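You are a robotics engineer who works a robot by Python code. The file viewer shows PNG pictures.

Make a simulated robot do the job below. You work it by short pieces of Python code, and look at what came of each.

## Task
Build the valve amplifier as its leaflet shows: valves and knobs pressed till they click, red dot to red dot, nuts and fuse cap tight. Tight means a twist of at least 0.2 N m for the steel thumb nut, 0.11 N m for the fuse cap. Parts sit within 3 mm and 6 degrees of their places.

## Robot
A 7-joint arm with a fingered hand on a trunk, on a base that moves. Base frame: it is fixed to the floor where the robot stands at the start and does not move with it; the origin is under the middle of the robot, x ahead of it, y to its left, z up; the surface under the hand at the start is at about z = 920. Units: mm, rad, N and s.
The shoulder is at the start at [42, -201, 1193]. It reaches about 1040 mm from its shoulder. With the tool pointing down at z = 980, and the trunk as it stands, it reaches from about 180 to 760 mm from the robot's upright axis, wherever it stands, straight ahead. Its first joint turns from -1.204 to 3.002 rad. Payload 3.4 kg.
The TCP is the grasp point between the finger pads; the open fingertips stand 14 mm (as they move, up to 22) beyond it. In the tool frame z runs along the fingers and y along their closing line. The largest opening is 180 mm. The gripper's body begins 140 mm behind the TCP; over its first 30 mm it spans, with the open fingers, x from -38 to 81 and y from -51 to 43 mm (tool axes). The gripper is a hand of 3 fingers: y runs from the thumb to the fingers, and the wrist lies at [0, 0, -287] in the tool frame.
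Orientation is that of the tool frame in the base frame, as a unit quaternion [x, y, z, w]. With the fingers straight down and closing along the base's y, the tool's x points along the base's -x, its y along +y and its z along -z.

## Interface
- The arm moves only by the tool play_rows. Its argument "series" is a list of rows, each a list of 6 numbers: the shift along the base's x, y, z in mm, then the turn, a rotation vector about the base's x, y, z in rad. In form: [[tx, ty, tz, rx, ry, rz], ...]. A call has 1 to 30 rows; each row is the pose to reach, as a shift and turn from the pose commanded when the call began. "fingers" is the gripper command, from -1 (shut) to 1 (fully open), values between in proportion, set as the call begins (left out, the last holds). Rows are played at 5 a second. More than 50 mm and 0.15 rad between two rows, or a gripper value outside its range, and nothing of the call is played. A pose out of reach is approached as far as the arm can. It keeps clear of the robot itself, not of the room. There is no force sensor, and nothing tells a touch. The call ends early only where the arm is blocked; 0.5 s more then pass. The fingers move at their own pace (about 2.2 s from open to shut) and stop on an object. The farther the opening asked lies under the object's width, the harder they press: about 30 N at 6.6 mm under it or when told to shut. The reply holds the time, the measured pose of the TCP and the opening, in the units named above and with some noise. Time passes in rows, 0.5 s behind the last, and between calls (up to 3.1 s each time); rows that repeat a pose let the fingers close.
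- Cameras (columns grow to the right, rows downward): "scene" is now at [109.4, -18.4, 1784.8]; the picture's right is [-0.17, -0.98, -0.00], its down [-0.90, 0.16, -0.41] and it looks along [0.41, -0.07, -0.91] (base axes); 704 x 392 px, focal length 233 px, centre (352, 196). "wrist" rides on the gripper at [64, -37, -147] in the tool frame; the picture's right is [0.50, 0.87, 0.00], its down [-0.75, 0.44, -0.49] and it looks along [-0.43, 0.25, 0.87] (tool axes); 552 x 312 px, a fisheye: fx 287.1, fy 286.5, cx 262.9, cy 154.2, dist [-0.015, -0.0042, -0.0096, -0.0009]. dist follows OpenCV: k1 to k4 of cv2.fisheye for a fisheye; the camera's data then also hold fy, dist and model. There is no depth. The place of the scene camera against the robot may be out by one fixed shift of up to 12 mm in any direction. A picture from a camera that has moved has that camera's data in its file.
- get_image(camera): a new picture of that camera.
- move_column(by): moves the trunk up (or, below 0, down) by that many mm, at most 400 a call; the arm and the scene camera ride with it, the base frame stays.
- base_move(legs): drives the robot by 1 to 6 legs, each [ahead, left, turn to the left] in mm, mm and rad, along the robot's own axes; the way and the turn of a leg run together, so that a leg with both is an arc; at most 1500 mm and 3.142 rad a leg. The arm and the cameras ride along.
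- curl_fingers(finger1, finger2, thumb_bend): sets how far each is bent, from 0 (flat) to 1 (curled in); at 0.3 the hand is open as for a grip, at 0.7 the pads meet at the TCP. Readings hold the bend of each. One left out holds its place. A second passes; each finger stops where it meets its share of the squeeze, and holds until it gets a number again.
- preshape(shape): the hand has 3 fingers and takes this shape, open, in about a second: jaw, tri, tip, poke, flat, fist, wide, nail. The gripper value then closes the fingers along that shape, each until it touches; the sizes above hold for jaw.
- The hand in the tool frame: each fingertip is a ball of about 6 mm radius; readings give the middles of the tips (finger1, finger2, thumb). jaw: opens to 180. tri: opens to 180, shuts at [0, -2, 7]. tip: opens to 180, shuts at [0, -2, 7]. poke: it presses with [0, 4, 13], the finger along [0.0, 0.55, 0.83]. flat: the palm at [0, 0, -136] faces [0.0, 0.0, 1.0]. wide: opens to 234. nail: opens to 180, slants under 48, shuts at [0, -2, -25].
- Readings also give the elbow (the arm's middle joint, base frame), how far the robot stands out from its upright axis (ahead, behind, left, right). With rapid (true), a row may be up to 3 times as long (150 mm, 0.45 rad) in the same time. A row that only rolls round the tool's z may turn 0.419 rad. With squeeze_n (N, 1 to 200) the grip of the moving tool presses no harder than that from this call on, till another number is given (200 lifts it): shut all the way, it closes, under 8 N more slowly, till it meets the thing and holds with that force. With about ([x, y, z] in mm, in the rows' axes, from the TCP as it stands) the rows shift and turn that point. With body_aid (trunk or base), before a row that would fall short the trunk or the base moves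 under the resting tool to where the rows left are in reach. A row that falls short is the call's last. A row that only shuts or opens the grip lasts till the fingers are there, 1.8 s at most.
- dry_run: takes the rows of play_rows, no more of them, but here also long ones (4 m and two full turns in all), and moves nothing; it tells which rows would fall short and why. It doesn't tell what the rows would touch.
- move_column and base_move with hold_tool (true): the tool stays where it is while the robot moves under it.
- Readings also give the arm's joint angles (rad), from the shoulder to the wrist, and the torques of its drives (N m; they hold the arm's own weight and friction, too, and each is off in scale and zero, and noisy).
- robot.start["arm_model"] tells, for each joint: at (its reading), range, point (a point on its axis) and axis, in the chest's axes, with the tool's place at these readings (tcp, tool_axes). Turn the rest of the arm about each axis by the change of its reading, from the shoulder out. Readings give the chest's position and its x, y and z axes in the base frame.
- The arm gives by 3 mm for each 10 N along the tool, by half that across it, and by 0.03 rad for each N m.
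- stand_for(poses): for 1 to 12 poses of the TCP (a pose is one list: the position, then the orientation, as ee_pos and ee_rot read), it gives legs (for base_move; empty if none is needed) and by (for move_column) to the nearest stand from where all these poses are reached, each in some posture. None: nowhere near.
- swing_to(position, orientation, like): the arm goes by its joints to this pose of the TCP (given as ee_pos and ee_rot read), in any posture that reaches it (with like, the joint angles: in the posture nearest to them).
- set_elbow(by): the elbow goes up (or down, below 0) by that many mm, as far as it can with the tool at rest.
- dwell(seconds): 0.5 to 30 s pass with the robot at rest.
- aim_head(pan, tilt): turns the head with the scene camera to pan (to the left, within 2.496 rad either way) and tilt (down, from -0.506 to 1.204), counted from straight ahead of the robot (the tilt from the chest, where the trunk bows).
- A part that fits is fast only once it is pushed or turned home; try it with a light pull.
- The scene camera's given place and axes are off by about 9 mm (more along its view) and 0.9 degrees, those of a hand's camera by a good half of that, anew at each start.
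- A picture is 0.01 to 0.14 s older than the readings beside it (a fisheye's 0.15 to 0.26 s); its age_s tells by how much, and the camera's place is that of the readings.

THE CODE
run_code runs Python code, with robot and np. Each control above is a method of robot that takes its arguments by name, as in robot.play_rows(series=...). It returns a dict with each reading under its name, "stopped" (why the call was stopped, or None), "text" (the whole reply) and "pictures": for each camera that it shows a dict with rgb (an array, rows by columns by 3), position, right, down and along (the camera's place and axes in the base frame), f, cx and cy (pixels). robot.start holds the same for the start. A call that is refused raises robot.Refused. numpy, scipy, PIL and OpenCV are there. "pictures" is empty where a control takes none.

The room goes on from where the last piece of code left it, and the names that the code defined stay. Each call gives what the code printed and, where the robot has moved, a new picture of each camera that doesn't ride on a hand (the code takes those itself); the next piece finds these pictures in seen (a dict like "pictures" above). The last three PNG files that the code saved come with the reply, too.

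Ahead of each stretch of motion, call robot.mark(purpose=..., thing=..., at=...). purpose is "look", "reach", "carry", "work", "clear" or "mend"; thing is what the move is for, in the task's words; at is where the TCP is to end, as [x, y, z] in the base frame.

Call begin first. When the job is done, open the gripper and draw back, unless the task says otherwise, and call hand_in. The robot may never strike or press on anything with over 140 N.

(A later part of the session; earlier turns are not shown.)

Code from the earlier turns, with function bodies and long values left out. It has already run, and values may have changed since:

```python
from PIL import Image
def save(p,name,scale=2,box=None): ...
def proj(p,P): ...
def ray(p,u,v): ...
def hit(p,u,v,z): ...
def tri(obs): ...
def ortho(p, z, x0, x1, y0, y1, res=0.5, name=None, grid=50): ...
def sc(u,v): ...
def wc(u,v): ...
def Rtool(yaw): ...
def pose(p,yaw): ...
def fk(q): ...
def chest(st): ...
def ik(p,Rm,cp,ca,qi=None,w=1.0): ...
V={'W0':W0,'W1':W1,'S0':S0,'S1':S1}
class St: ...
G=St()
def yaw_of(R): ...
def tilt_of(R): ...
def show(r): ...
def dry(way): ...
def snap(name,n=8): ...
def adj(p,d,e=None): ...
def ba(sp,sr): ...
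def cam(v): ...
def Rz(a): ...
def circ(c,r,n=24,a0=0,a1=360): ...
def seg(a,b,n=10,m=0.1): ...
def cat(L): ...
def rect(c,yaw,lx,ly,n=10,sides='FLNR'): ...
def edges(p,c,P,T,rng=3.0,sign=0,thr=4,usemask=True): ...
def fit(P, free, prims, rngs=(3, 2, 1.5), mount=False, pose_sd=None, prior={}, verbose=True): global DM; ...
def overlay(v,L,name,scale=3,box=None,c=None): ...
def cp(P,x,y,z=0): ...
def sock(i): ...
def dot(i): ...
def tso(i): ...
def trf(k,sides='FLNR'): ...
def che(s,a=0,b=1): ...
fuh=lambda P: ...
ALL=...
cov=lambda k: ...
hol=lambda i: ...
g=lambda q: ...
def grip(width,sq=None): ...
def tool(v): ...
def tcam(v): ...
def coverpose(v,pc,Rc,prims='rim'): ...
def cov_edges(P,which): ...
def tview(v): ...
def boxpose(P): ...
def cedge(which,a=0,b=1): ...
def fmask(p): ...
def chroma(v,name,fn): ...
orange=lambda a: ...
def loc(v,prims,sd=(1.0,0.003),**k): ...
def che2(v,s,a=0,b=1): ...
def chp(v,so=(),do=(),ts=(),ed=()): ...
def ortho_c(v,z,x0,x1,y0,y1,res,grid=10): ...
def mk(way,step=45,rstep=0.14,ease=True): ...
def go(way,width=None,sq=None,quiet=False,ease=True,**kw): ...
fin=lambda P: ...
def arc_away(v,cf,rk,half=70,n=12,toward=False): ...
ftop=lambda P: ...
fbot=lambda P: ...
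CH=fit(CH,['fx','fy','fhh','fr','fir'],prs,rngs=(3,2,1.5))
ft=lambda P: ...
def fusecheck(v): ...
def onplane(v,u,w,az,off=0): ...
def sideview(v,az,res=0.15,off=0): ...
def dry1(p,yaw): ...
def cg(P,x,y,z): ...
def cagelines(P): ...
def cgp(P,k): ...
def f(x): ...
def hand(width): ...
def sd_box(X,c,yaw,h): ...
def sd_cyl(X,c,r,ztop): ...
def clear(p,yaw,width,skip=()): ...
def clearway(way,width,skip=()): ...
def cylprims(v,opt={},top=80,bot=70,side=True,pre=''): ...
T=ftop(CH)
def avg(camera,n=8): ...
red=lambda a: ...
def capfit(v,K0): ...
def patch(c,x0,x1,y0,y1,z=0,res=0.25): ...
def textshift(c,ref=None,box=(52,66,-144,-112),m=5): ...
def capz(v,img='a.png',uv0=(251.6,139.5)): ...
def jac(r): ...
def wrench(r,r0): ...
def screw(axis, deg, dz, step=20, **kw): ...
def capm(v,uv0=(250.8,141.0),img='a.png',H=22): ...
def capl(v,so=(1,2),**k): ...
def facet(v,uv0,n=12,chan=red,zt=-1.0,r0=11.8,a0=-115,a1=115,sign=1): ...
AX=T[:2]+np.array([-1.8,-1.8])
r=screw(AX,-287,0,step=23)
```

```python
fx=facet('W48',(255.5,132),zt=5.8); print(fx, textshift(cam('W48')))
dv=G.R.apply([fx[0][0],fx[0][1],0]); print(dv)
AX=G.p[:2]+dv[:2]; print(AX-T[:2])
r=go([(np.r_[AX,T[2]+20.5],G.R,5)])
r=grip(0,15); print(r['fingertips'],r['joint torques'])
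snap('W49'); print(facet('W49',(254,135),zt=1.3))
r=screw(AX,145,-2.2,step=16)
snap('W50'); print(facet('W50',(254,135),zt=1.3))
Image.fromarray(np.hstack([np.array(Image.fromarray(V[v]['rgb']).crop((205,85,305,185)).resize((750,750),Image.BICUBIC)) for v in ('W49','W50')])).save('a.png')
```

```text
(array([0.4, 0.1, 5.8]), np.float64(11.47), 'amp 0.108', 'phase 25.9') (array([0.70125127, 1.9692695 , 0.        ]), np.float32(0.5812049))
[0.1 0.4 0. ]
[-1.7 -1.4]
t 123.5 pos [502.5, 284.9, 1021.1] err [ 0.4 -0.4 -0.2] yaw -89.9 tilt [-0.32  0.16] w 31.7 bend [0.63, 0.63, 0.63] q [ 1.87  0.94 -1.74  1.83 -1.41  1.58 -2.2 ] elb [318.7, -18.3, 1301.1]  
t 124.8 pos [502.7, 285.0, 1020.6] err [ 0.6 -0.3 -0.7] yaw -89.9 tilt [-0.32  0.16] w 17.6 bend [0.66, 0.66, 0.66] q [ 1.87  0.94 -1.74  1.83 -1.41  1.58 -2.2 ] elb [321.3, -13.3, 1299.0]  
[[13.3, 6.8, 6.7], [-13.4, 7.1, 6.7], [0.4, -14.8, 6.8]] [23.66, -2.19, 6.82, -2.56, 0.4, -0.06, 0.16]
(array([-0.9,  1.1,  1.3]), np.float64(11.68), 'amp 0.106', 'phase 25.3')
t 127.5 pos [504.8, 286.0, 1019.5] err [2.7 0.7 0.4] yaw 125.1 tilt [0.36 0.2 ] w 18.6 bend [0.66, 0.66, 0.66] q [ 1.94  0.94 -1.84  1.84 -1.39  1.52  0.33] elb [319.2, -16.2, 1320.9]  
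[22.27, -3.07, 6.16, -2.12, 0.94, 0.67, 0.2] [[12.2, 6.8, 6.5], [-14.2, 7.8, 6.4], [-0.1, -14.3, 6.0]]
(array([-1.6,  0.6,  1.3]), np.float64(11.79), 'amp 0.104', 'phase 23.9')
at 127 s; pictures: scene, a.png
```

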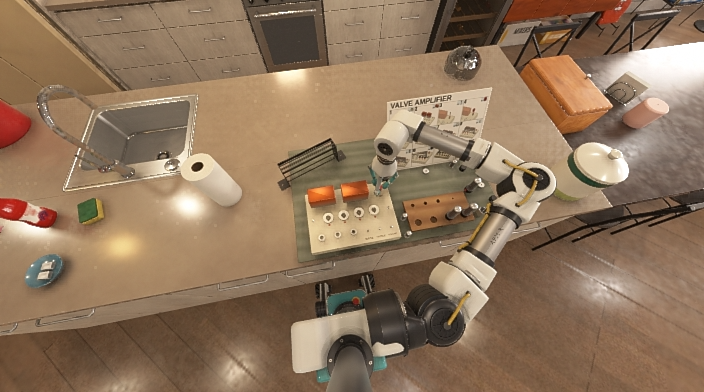

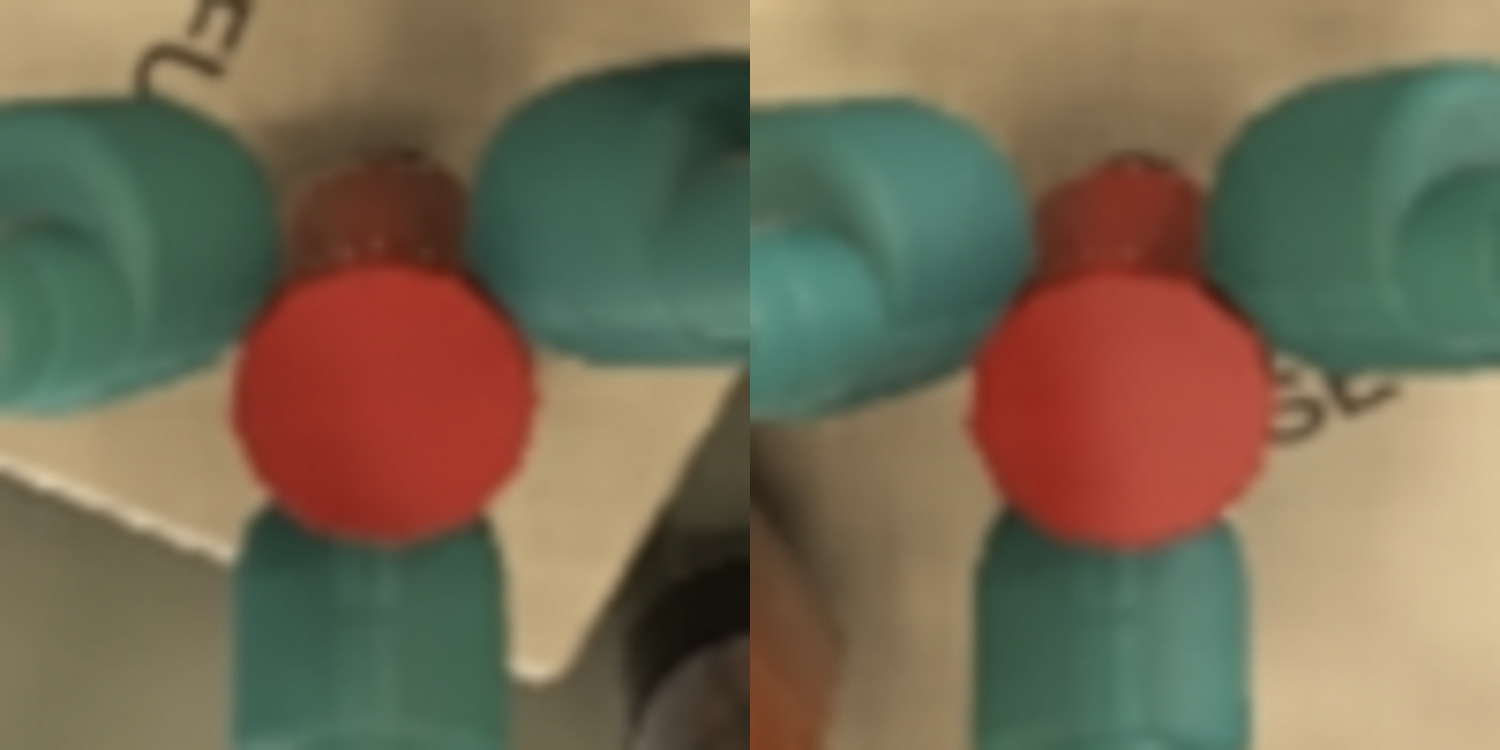

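```python
r=screw(AX,68,-0.6,step=14)
snap('W51'); f51=facet('W51',(254,135),zt=1.3); print(f51)
if abs(float(f51[3].split()[1])-24)<3.5:
    r=screw(AX,74,-0.6,step=14)
    snap('W52'); print(facet('W52',(254,135),zt=1.3))
    Image.fromarray(np.hstack([np.array(Image.fromarray(V[v]['rgb']).crop((205,85,305,185)).resize((750,750),Image.BICUBIC)) for v in ('W51','W52')])).save('a.png')
```

```text
t 129.3 pos [504.6, 285.6, 1019.0] err [2.5 0.3 0.5] yaw 56.7 tilt [ 0.05 -0.1 ] w 18.6 bend [0.66, 0.66, 0.66] q [ 1.99  0.92 -1.9   1.83 -1.36  1.5   1.51] elb [315.2, -15.1, 1329.5]  
[22.55, -3.77, 6.97, -1.25, 1.27, -0.29, 0.26] [[12.9, 7.3, 7.9], [-13.7, 7.1, 7.2], [-0.1, -14.3, 6.0]]
(array([-1.7,  1. ,  1.3]), np.float64(11.8), 'amp 0.105', 'phase 25.0')
t 131.2 pos [502.7, 284.8, 1018.4] err [ 0.6 -0.5  0.5] yaw -17.1 tilt [-0.24 -0.08] w 18.6 bend [0.66, 0.66, 0.66] q [ 2.06  0.91 -2.    1.83 -1.32  1.45  2.79] elb [313.6, -13.7, 1346.0]  
[22.81, -3.65, 6.62, -3.0, 0.68, -0.62, 0.18] [[12.9, 7.3, 7.9], [-13.7, 7.5, 7.7], [-0.1, -14.3, 6.0]]
(array([-1.8,  1. ,  1.3]), np.float64(11.77), 'amp 0.074', 'phase 24.3')
at 131 s; pictures: scene, a.png
```

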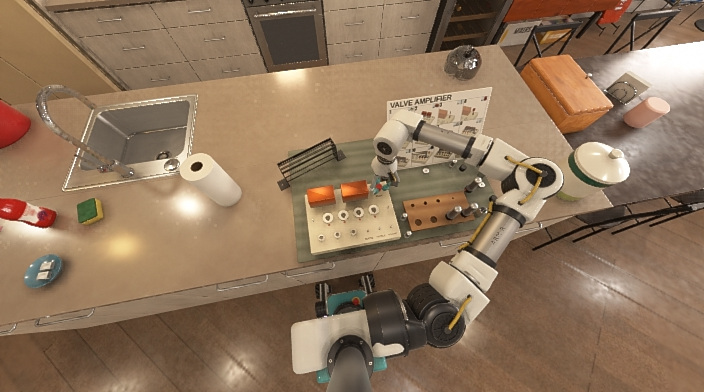

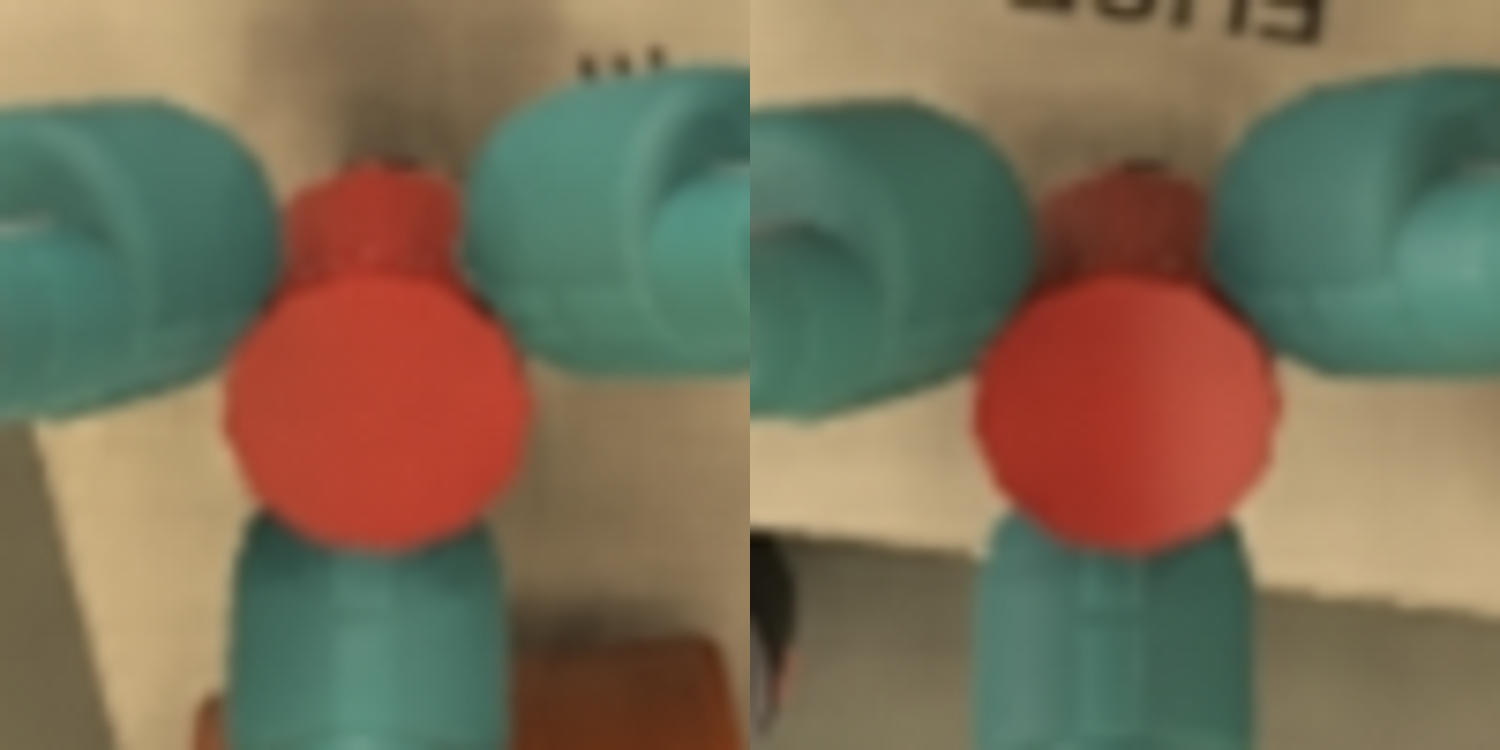

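```python
r=grip(31)
r=go([(np.r_[AX,T[2]+25],G.R,11)],ease=False)
r=screw(AX,-287,0,step=23)
r=go([(np.r_[AX,T[2]+19],G.R,6)],ease=False)
r=grip(0,15); print(r['fingertips'],r['joint torques'])
snap('W53'); f0=facet('W53',(254,135),zt=1.8); print(f0)
r=screw(AX,104,-1.4,step=14)
snap('W54'); f1=facet('W54',(254,135),zt=1.8); print(f1)
Image.fromarray(np.hstack([np.array(Image.fromarray(V[v]['rgb']).crop((205,85,305,185)).resize((750,750),Image.BICUBIC)) for v in ('W53','W54')])).save('a.png')
```

```text
t 132.5 pos [503.5, 287.6, 1015.9] err [ 1.4  2.3 -2. ] yaw -16.8 tilt [-0.13 -0.1 ] w 29.8 bend [0.63, 0.63, 0.63] q [ 2.06  0.91 -1.99  1.83 -1.32  1.45  2.79] elb [317.2, -9.2, 1345.5]  
t 133.2 pos [502.8, 287.1, 1024.9] err [ 0.7  1.8 -0.9] yaw -16.8 tilt [-0.13 -0.1 ] w 29.6 bend [0.63, 0.63, 0.63] q [ 2.07  0.91 -1.99  1.83 -1.32  1.46  2.79] elb [313.5, -10.4, 1345.4]  
t 136.4 pos [504.0, 288.0, 1026.5] err [1.9 2.7 0.7] yaw -90.0 tilt [-0.24  0.08] w 30.0 bend [0.63, 0.63, 0.63] q [ 1.87  0.94 -1.73  1.82 -1.4   1.59 -2.2 ] elb [322.0, -19.0, 1301.5]  
[23.19, -2.0, 6.06, -2.49, 0.52, 0.0, 0.14] [[19.1, 11.3, 6.7], [-19.8, 9.7, 7.5], [-0.3, -21.1, 8.1]]
t 137.0 pos [503.3, 287.2, 1021.3] err [1.2 1.9 1.5] yaw -90.2 tilt [-0.24  0.08] w 30.0 bend [0.63, 0.63, 0.63] q [ 1.86  0.94 -1.73  1.83 -1.41  1.58 -2.19] elb [319.0, -16.4, 1302.1]  
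t 138.3 pos [503.0, 287.4, 1018.9] err [ 0.9  2.1 -0.9] yaw -90.3 tilt [-0.49  0.16] w 18.0 bend [0.66, 0.66, 0.66] q [ 1.86  0.94 -1.73  1.83 -1.41  1.58 -2.19] elb [318.9, -18.4, 1302.3]  
[[13.3, 8.2, 7.2], [-13.6, 8.0, 7.0], [-0.2, -13.7, 7.3]] [24.25, -2.06, 7.33, -1.93, 0.44, -0.31, 0.19]
(array([-1.1,  0.4,  1.8]), np.float64(11.6), 'amp 0.116', 'phase 11.5')
t 140.6 pos [503.6, 288.7, 1019.7] err [1.5 3.4 1.3] yaw 166.2 tilt [-0.2   0.25] w 18.2 bend [0.66, 0.66, 0.66] q [ 1.92  0.94 -1.8   1.83 -1.39  1.54 -0.39] elb [319.4, -13.7, 1312.9]  
[23.48, -2.87, 6.14, -2.4, 0.38, 0.3, 0.21] [[13.9, 7.1, 7.3], [-12.8, 8.0, 7.3], [-0.2, -13.7, 7.3]]
(array([-0.6,  0.7,  1.8]), np.float64(11.84), 'amp 0.122', 'phase 7.8')
at 141 s; pictures: scene, a.png
```

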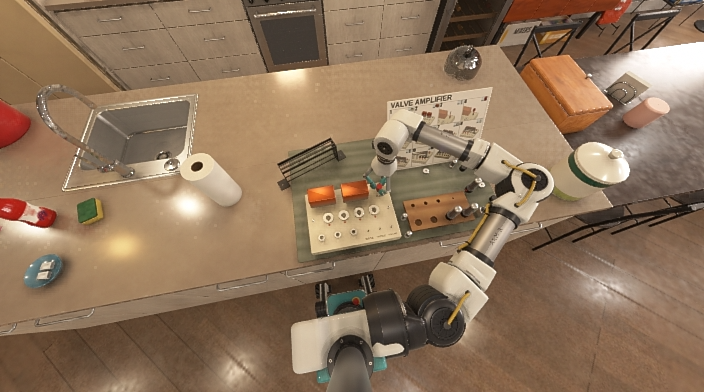

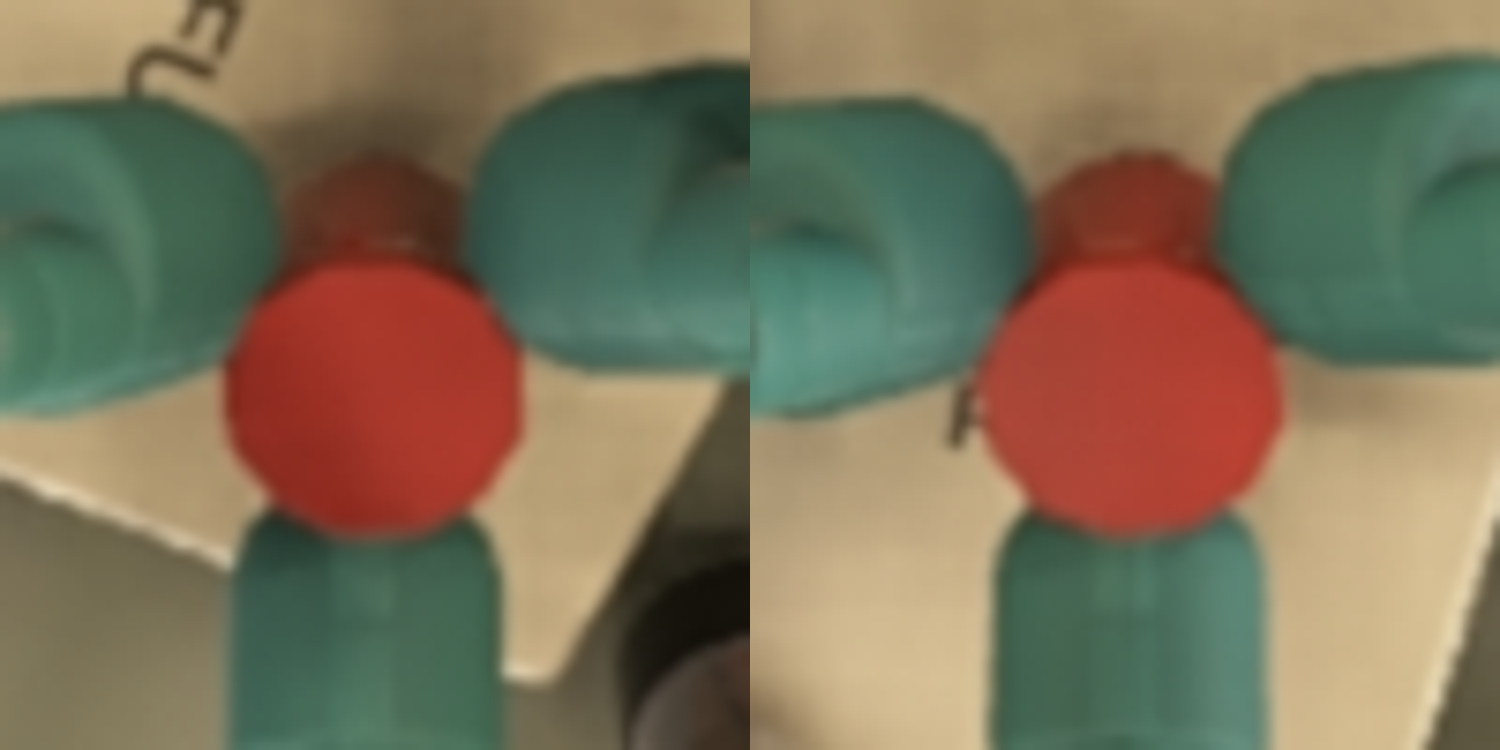

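```python
def tipaz(r): return [round(float(np.degrees(np.arctan2(*(np.array(t)-np.mean(r['fingertips'],0))[1::-1]))),1) for t in r['fingertips']]
r=screw(AX,42,-0.2,step=8)
snap('W55'); f1=facet('W55',(254,135),zt=1.8); print(f1,[tipaz(V[v]['r']) for v in ('W53','W54','W55')])
Image.fromarray(np.hstack([np.array(Image.fromarray(V[v]['rgb']).crop((205,85,305,185)).resize((750,750),Image.BICUBIC)) for v in ('W54','W55')])).save('a.png')
```

```text
t 142.5 pos [503.9, 288.3, 1019.3] err [1.8 3.  1.1] yaw 123.9 tilt [0.31 0.09] w 18.8 bend [0.66, 0.66, 0.66] q [ 1.95  0.94 -1.84  1.84 -1.39  1.52  0.35] elb [317.7, -15.1, 1318.3]  
[21.48, -3.36, 5.5, -2.08, 0.64, 0.81, 0.3] [[12.8, 6.8, 7.3], [-12.9, 6.9, 6.9], [-0.2, -13.7, 7.3]]
(array([-0.9,  0.4,  1.8]), np.float64(11.73), 'amp 0.119', 'phase 7.9') [[28.7, 151.9, -90.1], [26.0, 150.1, -92.0], [27.8, 151.7, -90.4]]
at 142 s; pictures: scene, a.png
```

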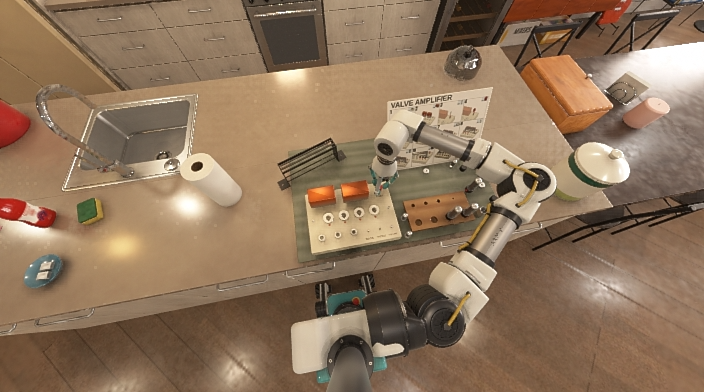

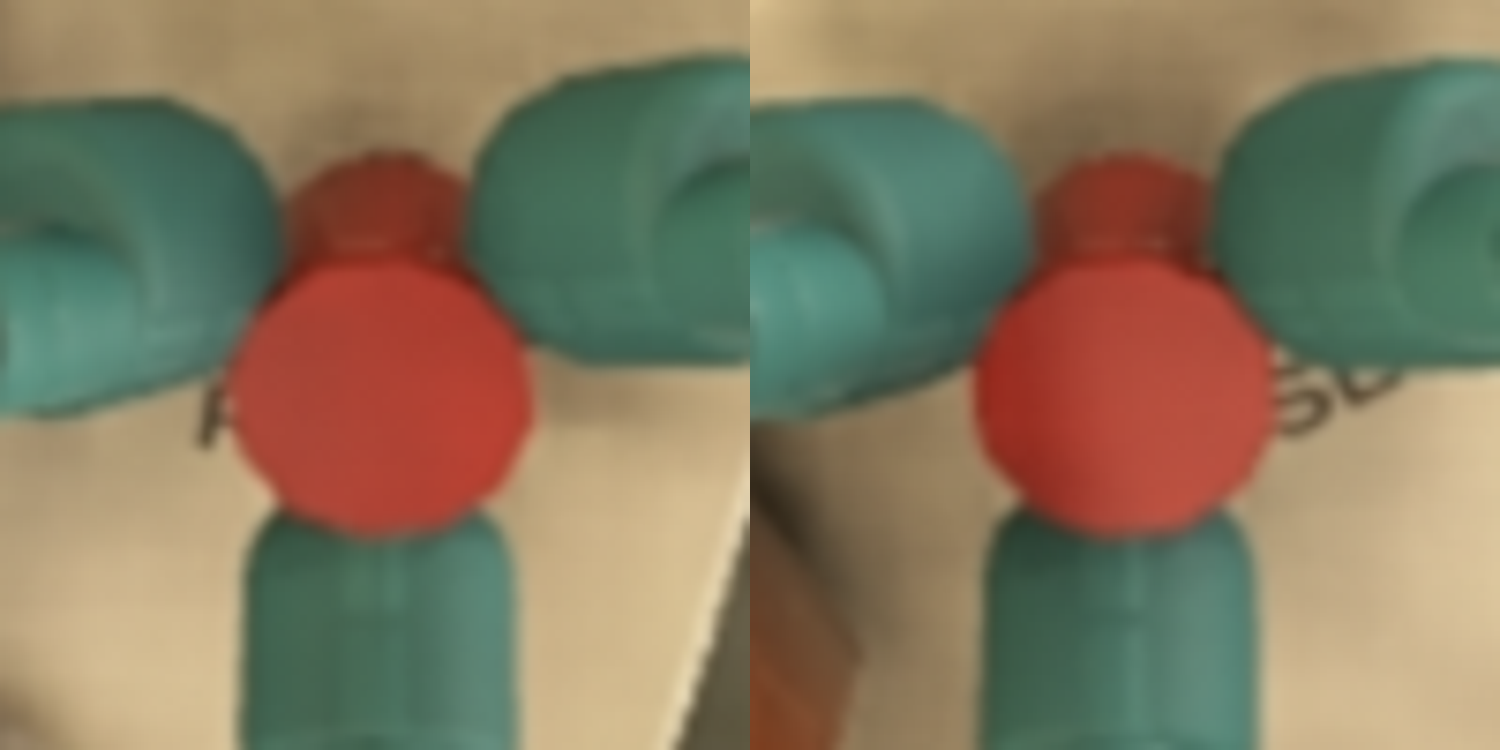

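```python
def ph(f): return float(f[3].split()[1])
def dph(a,b,m=30): return (a-b+m/2)%m-m/2
for nm,deg in (('W56',70),('W57',71)):
    r=screw(AX,deg,-0.45,step=12)
    snap(nm); f2=facet(nm,(254,135),zt=1.8); print(f2,tipaz(r))
    if abs(dph(ph(f2),7.8))>4: break
Image.fromarray(np.hstack([np.array(Image.fromarray(V[v]['rgb']).crop((205,85,305,185)).resize((750,750),Image.BICUBIC)) for v in ('W55',nm)])).save('a.png')
```

```text
t 144.5 pos [503.8, 285.3, 1017.6] err [ 1.7 -0.  -0.2] yaw 53.9 tilt [-0.    0.26] w 18.8 bend [0.66, 0.66, 0.66] q [ 1.98  0.93 -1.88  1.84 -1.37  1.5   1.56] elb [317.3, -17.1, 1323.1]  
[22.79, -3.77, 6.17, -1.1, 1.15, 0.96, 0.14] [[12.8, 6.8, 7.3], [-12.5, 8.2, 6.8], [-0.2, -13.7, 7.3]]
(array([-0.9,  0.5,  1.8]), np.float64(11.8), 'amp 0.126', 'phase 8.6') [26.5, 148.2, -90.9]
t 146.5 pos [502.3, 284.5, 1018.0] err [ 0.2 -0.8  0.7] yaw -17.1 tilt [-0.13 -0.1 ] w 18.8 bend [0.66, 0.66, 0.66] q [ 2.03  0.92 -1.96  1.83 -1.35  1.46  2.8 ] elb [313.3, -9.6, 1340.3]  
[21.33, -3.27, 5.77, -1.52, 0.95, 0.28, 0.21] [[12.8, 6.8, 7.3], [-12.5, 8.2, 6.8], [-0.2, -13.7, 7.3]]
(array([-0.9,  1.1,  1.8]), np.float64(11.73), 'amp 0.078', 'phase 8.1') [26.5, 148.2, -90.9]
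at 147 s; pictures: scene, a.png
```

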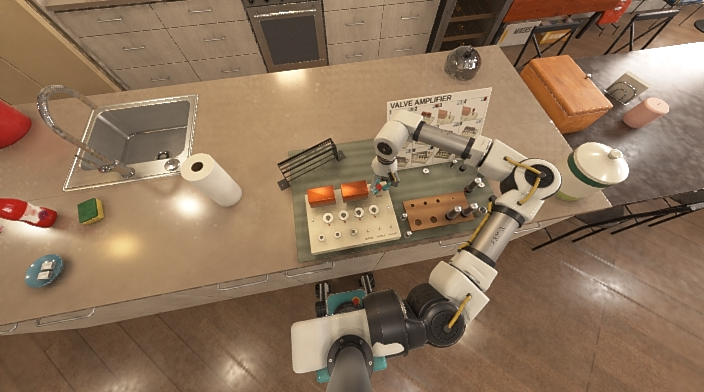

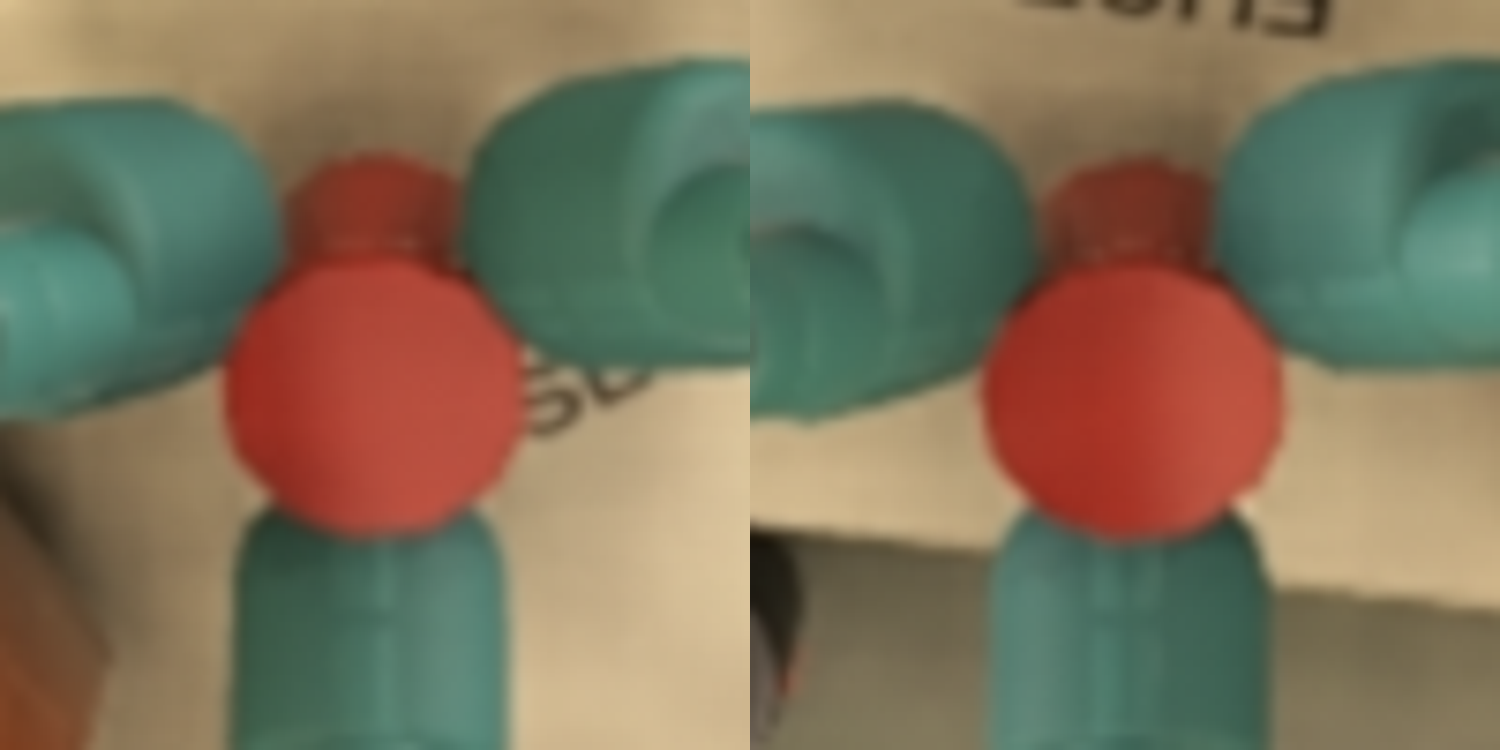

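```python
def captop(v,so=(1,2,3,4)):
    V[v].pop('E',None)
    loc(v,[q[1:] for q in chp(v,so,so,(2,3),[])],rngs=(4,2.5,1.5),sd=(1.5,0.002),verbose=False)
    sh,sc=textshift(cam(v)); c=cam(v); rv=chroma(v,v+'r',red)
    pr=[(rv,lambda P:circ([P['x'],P['y'],P['zt']],P['r'],36,*(np.degrees(np.arctan2(*(T-c['position'])[1::-1]))+np.array([-110,110]))),dict(usemask=False,sign=1))]
    X=hit(c,253,138,c['position'][2]-147); K=fit(dict(x=X[0],y=X[1],zt=X[2],r=11.75),['x','y','r'],pr,rngs=(4,2,1.5),verbose=False)
    X=np.array([K['x'],K['y'],K['zt']]); d=X-c['position']; h=(T-c['position'])[:2]; t=(h@h)/(h@d[:2]); print(v,'top z over holder',(c['position']+t*d-T).round(2),'r %.2f'%(K['r']*t),'cam',(c['position']-T).round(1),sh.round(2),round(sc,2))
for v in ('W47','W52','W57'): captop(v)
Image.fromarray(np.hstack([ortho_c(v,0,45,125,-160,-100,0.12) for v in ('W47','W52','W57')])).save('a.png')
```

```text
W47 top z over holder [ 0.01 -0.03 18.83] r 11.57 cam [-72.8 -10.9 163.7] [-0.14  0.05  0.  ] 0.96
W52 top z over holder [-0.01  0.07 17.97] r 11.58 cam [-71.9 -12.1 164.8] [0.03 0.1  0.  ] 0.96
W57 top z over holder [-0.02  0.12 16.64] r 11.51 cam [-71.5 -12.2 164. ] [-0.03  0.15  0.  ] 0.96
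at 147 s; pictures: a.png
```

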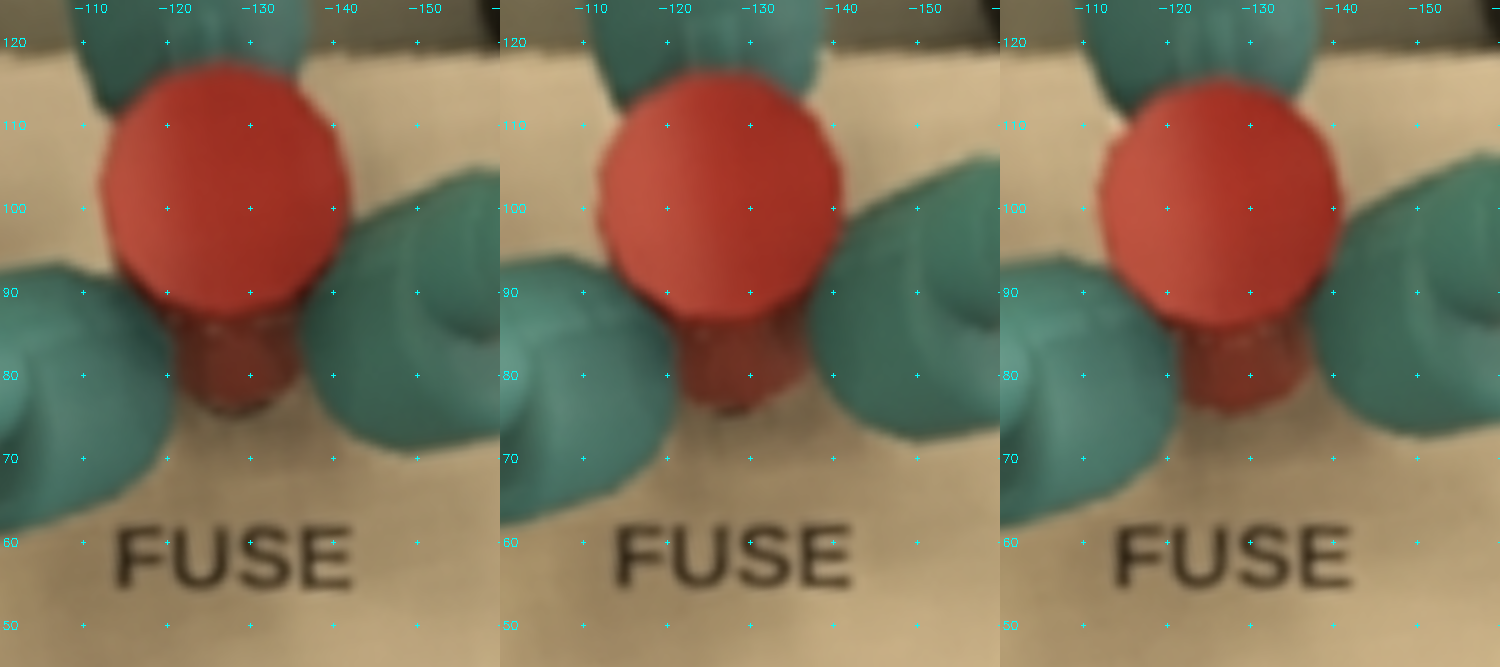

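```python
def rewind(zup,zgrip,w=31,deg=287,sq=11):
    go([(G.p,G.R)],width=w,quiet=True)
    go([(np.r_[AX,zup],G.R,11)],ease=False,quiet=True)
    screw(AX,-deg,0,step=23)
    go([(np.r_[AX,zgrip],G.R,7)],ease=False,quiet=True)
    r=grip(0,sq); print(r['fingertips'],r['joint torques'])
def stroke(names,degs,dz,zt,uv=(254,135),**k):
    snap(names+'0'); p0=ph(facet(names+'0',uv,zt=zt,**k)); print('phase0',p0)
    for i,deg in enumerate(degs):
        r=screw(AX,deg,dz*deg/sum(degs),step=16); nm=names+str(i+1)
        snap(nm); f2=facet(nm,uv,zt=zt,**k); print(f2,tipaz(r))
        if abs(dph(ph(f2),p0))>5: print('LAG'); break
    Image.fromarray(np.hstack([np.array(Image.fromarray(V[v]['rgb']).crop((205,85,305,185)).resize((750,750),Image.BICUBIC)) for v in (names+'0',nm)])).save('a.png')
    return nm
rewind(T[2]+24.5,T[2]+18.3)
nm=stroke('C4',[104,104,79],-1.6,1.8)
if nm=='C43': captop(nm)
```

```text
t 151.9 pos [504.0, 284.6, 1024.2] err [ 1.9 -0.7 -1.1] yaw -90.2 tilt [-0.32  0.16] w 32.5 bend [0.63, 0.63, 0.63] q [ 1.85  0.94 -1.7   1.83 -1.42  1.6  -2.19] elb [322.1, -16.8, 1301.8]  
[23.71, -1.68, 6.48, -1.42, 0.6, 0.06, 0.21] [[19.2, 10.7, 7.8], [-19.1, 11.2, 6.9], [0.2, -22.4, 6.2]]
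t 154.1 pos [502.7, 287.0, 1018.5] err [ 0.6  1.7 -0.6] yaw -90.2 tilt [-0.24  0.08] w 20.0 bend [0.65, 0.66, 0.66] q [ 1.84  0.94 -1.7   1.83 -1.43  1.59 -2.19] elb [320.4, -15.9, 1297.6]  
[[16.1, 8.4, 7.0], [-13.5, 7.9, 7.0], [0.6, -14.1, 6.9]] [23.73, -1.65, 6.82, -0.89, 0.86, 0.1, 0.2]
phase0 24.8
t 156.5 pos [503.2, 286.6, 1018.9] err [1.1 1.3 0.4] yaw 166.0 tilt [0.16 0.33] w 20.5 bend [0.66, 0.66, 0.66] q [ 1.9   0.94 -1.79  1.84 -1.41  1.54 -0.38] elb [318.1, -17.5, 1310.3]  
[23.9, -2.8, 6.66, -2.03, 0.66, 0.53, 0.16] [[14.3, 7.5, 7.2], [-13.4, 6.7, 6.9], [-0.3, -15.0, 7.1]]
(array([-0.4, -0.5,  1.8]), np.float64(11.76), 'amp 0.099', 'phase 24.1') [28.8, 152.9, -91.9]
t 158.9 pos [502.7, 286.6, 1018.4] err [0.6 1.3 0.5] yaw 62.3 tilt [0.1  0.73] w 20.5 bend [0.67, 0.66, 0.65] q [ 1.96  0.94 -1.87  1.84 -1.37  1.5   1.42] elb [314.2, -20.6, 1322.3]  
[22.12, -3.72, 6.57, -1.85, 0.88, 0.25, 0.43] [[12.8, 7.0, 6.0], [-12.7, 6.5, 6.7], [0.0, -16.0, 6.8]]
(array([-1.3, -1.1,  1.8]), np.float64(11.7), 'amp 0.077', 'phase 21.0') [31.5, 150.1, -90.1]
t 160.9 pos [503.4, 283.7, 1016.4] err [ 1.3 -1.6 -1.1] yaw -16.8 tilt [ 0.18 -0.37] w 21.0 bend [0.67, 0.66, 0.65] q [ 2.03  0.92 -1.95  1.84 -1.35  1.47  2.8 ] elb [315.2, -12.1, 1338.1]  
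[23.05, -4.04, 6.9, -2.06, 1.17, -0.3, 0.34] [[14.5, 3.2, 6.7], [-12.9, 7.9, 7.3], [0.2, -12.5, 5.5]]
(array([-0.7,  1.4,  1.8]), np.float64(11.69), 'amp 0.103', 'phase 13.5') [14.8, 148.2, -91.9]
LAG
C43 top z over holder [-0.01  0.08 15.69] r 11.54 cam [-72.2 -12.5 163.2] [0.01 0.13 0.  ] 0.9
at 161 s; pictures: scene, a.png
```

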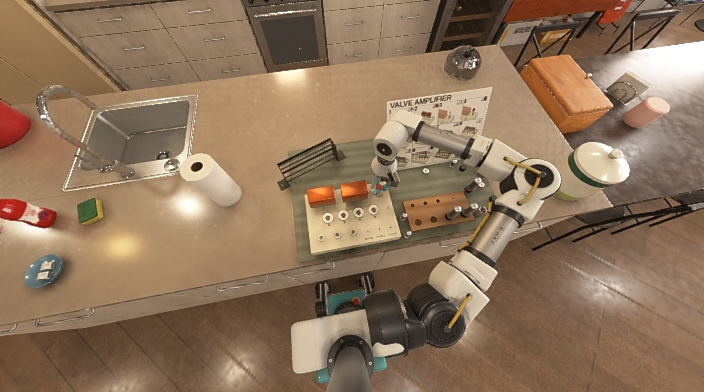

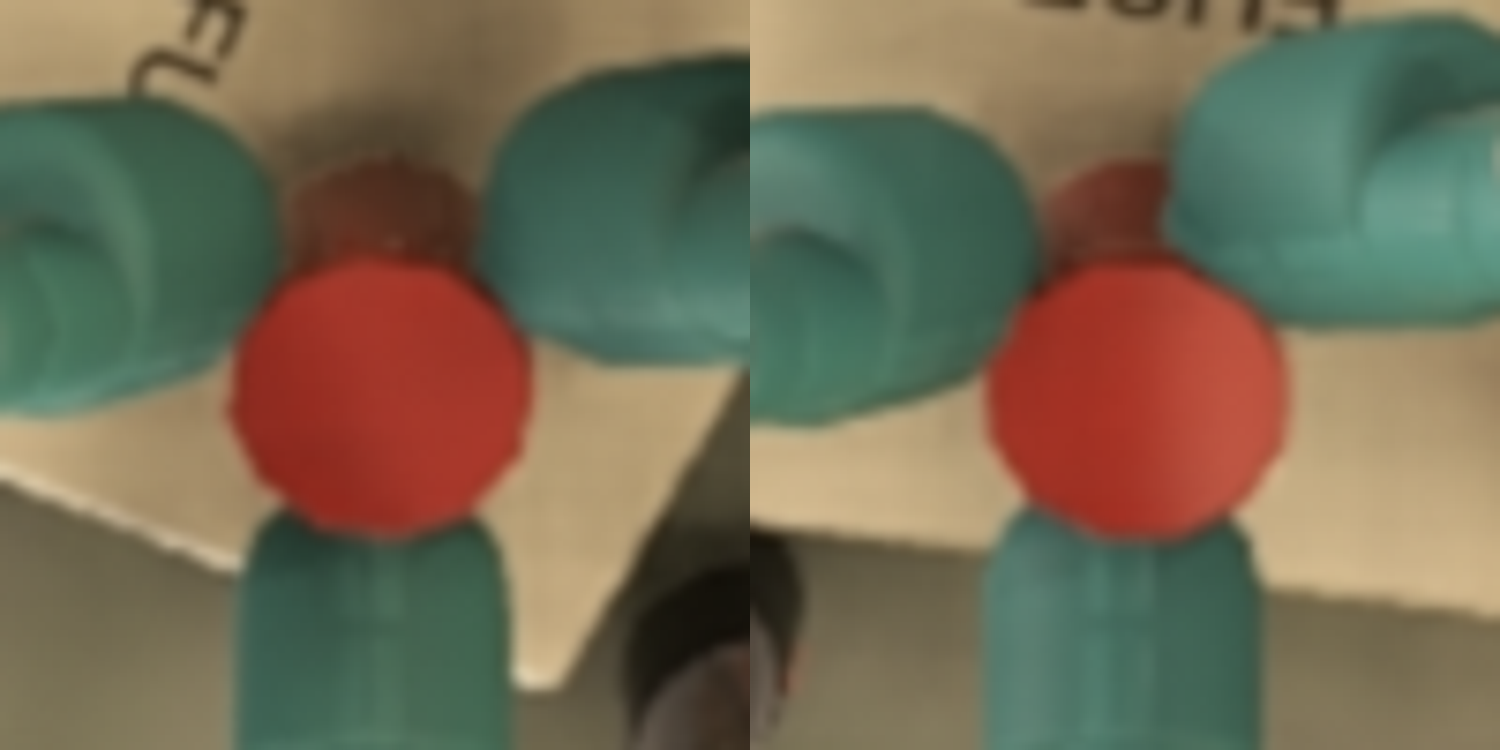

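```python
r=grip(29); print(r['joint torques'])
r=screw(AX,-45,1.2,step=15)
r=grip(0,18); print(r['fingertips'],r['joint torques'])
snap('C50'); print(facet('C50',(254,135),zt=2.2),tipaz(r))
for i,deg in enumerate((20,20)):
    r=screw(AX,deg,-0.4,step=5); nm='C5%d'%(i+1); snap(nm); print(facet(nm,(254,135),zt=2.2),tipaz(r))
Image.fromarray(np.hstack([np.array(Image.fromarray(V[v]['rgb']).crop((205,85,305,185)).resize((550,550),Image.BICUBIC)) for v in ('C50','C51','C52')])).save('a.png')
```

```text
t 162.1 pos [502.3, 285.4, 1018.1] err [0.2 0.1 0.6] yaw -16.7 tilt [ 0.08 -0.24] w 28.6 bend [0.65, 0.64, 0.63] q [ 2.02  0.92 -1.95  1.84 -1.35  1.47  2.8 ] elb [315.7, -11.5, 1338.5]  
[22.63, -2.94, 6.31, -2.58, 0.5, 0.17, 0.05]
t 163.7 pos [501.8, 285.4, 1018.9] err [-0.3  0.1  0.2] yaw 28.2 tilt [-0.25  0.06] w 26.3 bend [0.65, 0.64, 0.64] q [ 1.99  0.92 -1.91  1.83 -1.36  1.5   2.01] elb [316.5, -12.5, 1331.9]  
[23.04, -3.26, 6.25, -2.85, 0.63, 0.06, 0.22] [[19.0, 6.4, 6.5], [-16.8, 9.5, 7.7], [0.3, -17.8, 5.9]]
t 165.4 pos [503.7, 287.1, 1019.1] err [1.6 1.8 0.4] yaw 28.2 tilt [-0.36  0.03] w 22.2 bend [0.67, 0.66, 0.65] q [ 1.99  0.92 -1.91  1.83 -1.36  1.49  2.01] elb [315.3, -16.7, 1328.7]  
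[[12.8, 6.9, 5.9], [-12.6, 7.5, 7.5], [-0.5, -15.5, 5.7]] [27.05, -2.7, 8.61, -2.97, 0.95, 0.28, 0.19]
(array([-1.5, -0.6,  2.2]), np.float64(11.74), 'amp 0.114', 'phase 29.8') [29.4, 147.8, -91.5]
t 166.8 pos [504.0, 286.1, 1018.0] err [ 1.9  0.8 -0.3] yaw 8.4 tilt [0.11 0.12] w 22.1 bend [0.67, 0.67, 0.65] q [ 2.    0.92 -1.91  1.84 -1.36  1.49  2.36] elb [316.0, -11.3, 1331.0]  
[28.2, -2.72, 8.53, -3.06, 0.98, 0.28, 0.5] [[13.9, 4.8, 6.1], [-10.4, 10.7, 7.1], [-0.5, -15.5, 5.7]]
(array([-0.9, -0.3,  2.2]), np.float64(11.7), 'amp 0.196', 'phase 10.2') [20.4, 136.8, -95.5]
t 168.6 pos [501.2, 288.3, 1016.9] err [-0.9  3.  -1. ] yaw -11.6 tilt [-0.23  0.02] w 21.5 bend [0.68, 0.67, 0.65] q [ 2.02  0.92 -1.95  1.84 -1.34  1.48  2.7 ] elb [318.5, -10.3, 1334.8]  
[29.5, -2.52, 8.48, -6.7, -0.39, -0.16, 0.58] [[11.4, 4.2, 6.1], [-9.0, 12.1, 7.4], [-0.5, -15.5, 5.7]]
(array([-3.7, -1.5,  2.2]), np.float64(11.68), 'amp 0.075', 'phase 19.0') [20.1, 129.1, -94.1]
at 169 s; pictures: scene, a.png
```

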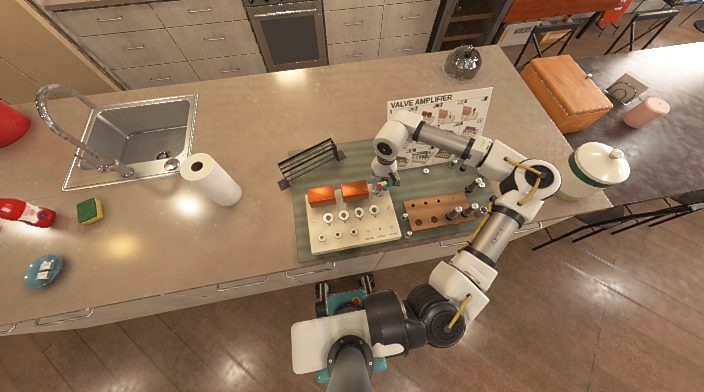

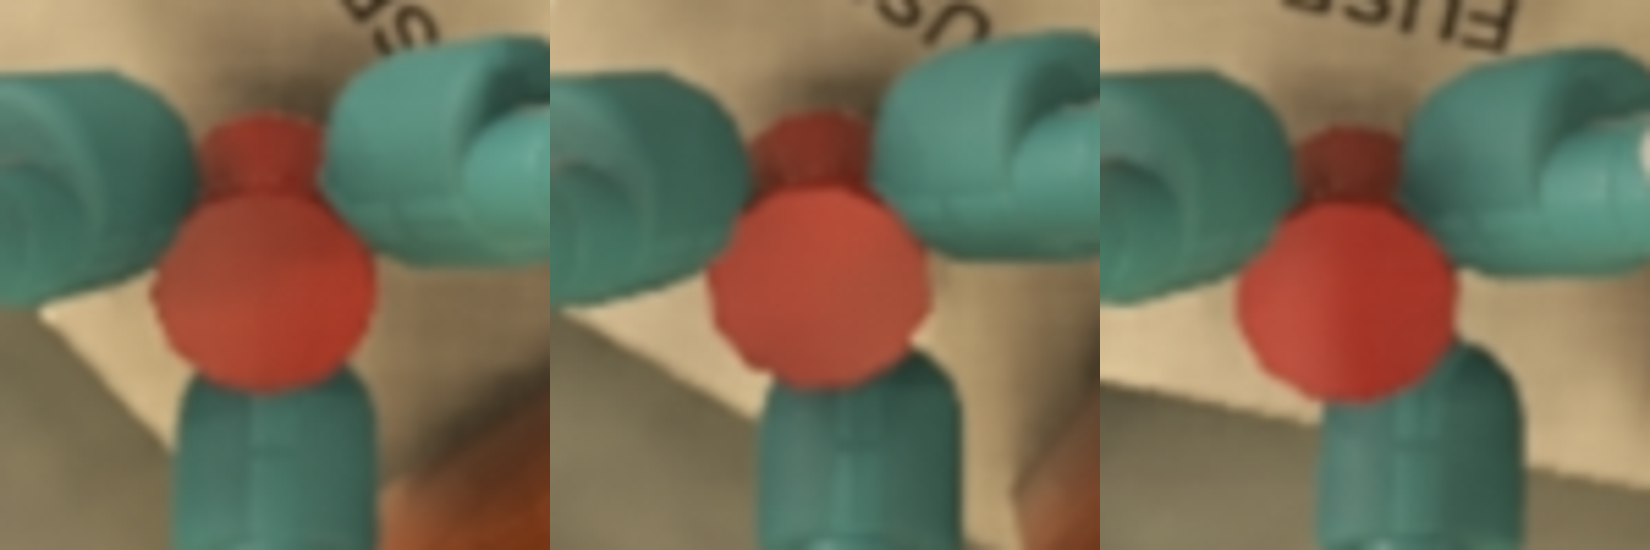

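```python
robot.mark(purpose='clear',thing='fuse cap',at=[502,285,1075])
r=grip(30)
r=go([(G.p+[0,0,58],G.R,20)],width=None)
snap('W58'); 
print('v3 top',tri([(cam('W45'),*wc(1190,262)),(cam('W46'),*wc(353,184)),(cam('W35'),*wc(1434,268)),(cam('W3'),*wc(328,418)),(cam('W17'),*wc(1152,765))]))
print('v3 dot',tri([(cam('W45'),*wc(1026,133)),(cam('W35'),*wc(1259,229)),(cam('W39'),*wc(832,513)),(cam('W40'),*wc(831,546))]))
print('v4 top',tri([(cam('W24'),*wc(372,630)),(cam('W0'),*wc(694,222)),(cam('W39'),*wc(82,810)),(cam('W45'),*wc(1440,900))]))
print('v4 dot',tri([(cam('W24'),*wc(528,438)),(cam('W39'),*wc(152,691)),(cam('W45'),*wc(1361,783)),(cam('W40'),*wc(127,712))]))
print('vB top',tri([(cam('W24'),*wc(1050,15)),(cam('W0'),*wc(1133,135)),(cam('W3'),*wc(1353,180))]))
print('vA top',tri([(cam('W24'),*wc(565,40)),(cam('W0'),*wc(981,46)),(cam('W3'),*wc(1447,20))]))
def crop(v,box,size): return np.array(Image.fromarray(V[v]['rgb']).crop(box).resize(size,Image.BICUBIC))
Image.fromarray(np.hstack([crop('W35',(400,35,500,125),(800,720)),crop('W24',(450,195,530,300),(548,720))])).save('a.png')
Image.fromarray(np.hstack([crop('W4',(445,55,552,175),(642,720)),crop('W45',(325,30,425,120),(800,720))])).save('b.png')
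save(V['W58'],'c.png',3)
```

```text
t 170.7 pos [503.9, 286.9, 1019.1] err [1.8 1.6 1.2] yaw -11.9 tilt [-0.01 -0.11] w 27.9 bend [0.66, 0.65, 0.63] q [ 2.02  0.92 -1.94  1.83 -1.34  1.48  2.71] elb [318.5, -10.3, 1334.8]  
t 171.9 pos [505.0, 287.7, 1076.2] err [2.9 2.4 0.3] yaw -11.9 tilt [-0.13 -0.1 ] w 31.7 bend [0.64, 0.63, 0.63] q [ 2.09  0.9  -1.89  1.79 -1.28  1.58  2.69] elb [309.1, -7.8, 1356.3]  
v3 top (array([ 578.56621901,  242.50181026, 1025.40039009]), [[-2.5, 0.1], [-1.5, -0.5], [0.2, -0.8], [0.2, -0.3], [0.3, 0.4]])
v3 dot (array([581.85946095, 259.3684665 , 950.24110343]), [[-1.0, 0.4], [0.8, -1.1], [1.1, 0.2], [0.0, -0.3]])
v4 top (array([ 487.49798509, -105.79931258, 1027.01534799]), [[-2.7, -0.8], [1.1, 0.8], [0.1, 0.2], [0.0, -0.5]])
v4 dot (array([483.63487695, -89.71772348, 948.40243836]), [[1.0, -1.4], [0.0, 0.3], [1.0, -0.2], [-0.3, -0.5]])
vB top (array([ 374.70377577,   11.10969407, 1029.61658915]), [[0.9, -0.3], [-0.4, 0.0], [0.1, 0.1]])
vA top (array([ 380.49584769,  -53.44048192, 1030.10190479]), [[1.6, -2.0], [-0.1, 0.3], [0.2, -0.9]])
at 172 s; pictures: scene, a.png, b.png, c.png
```

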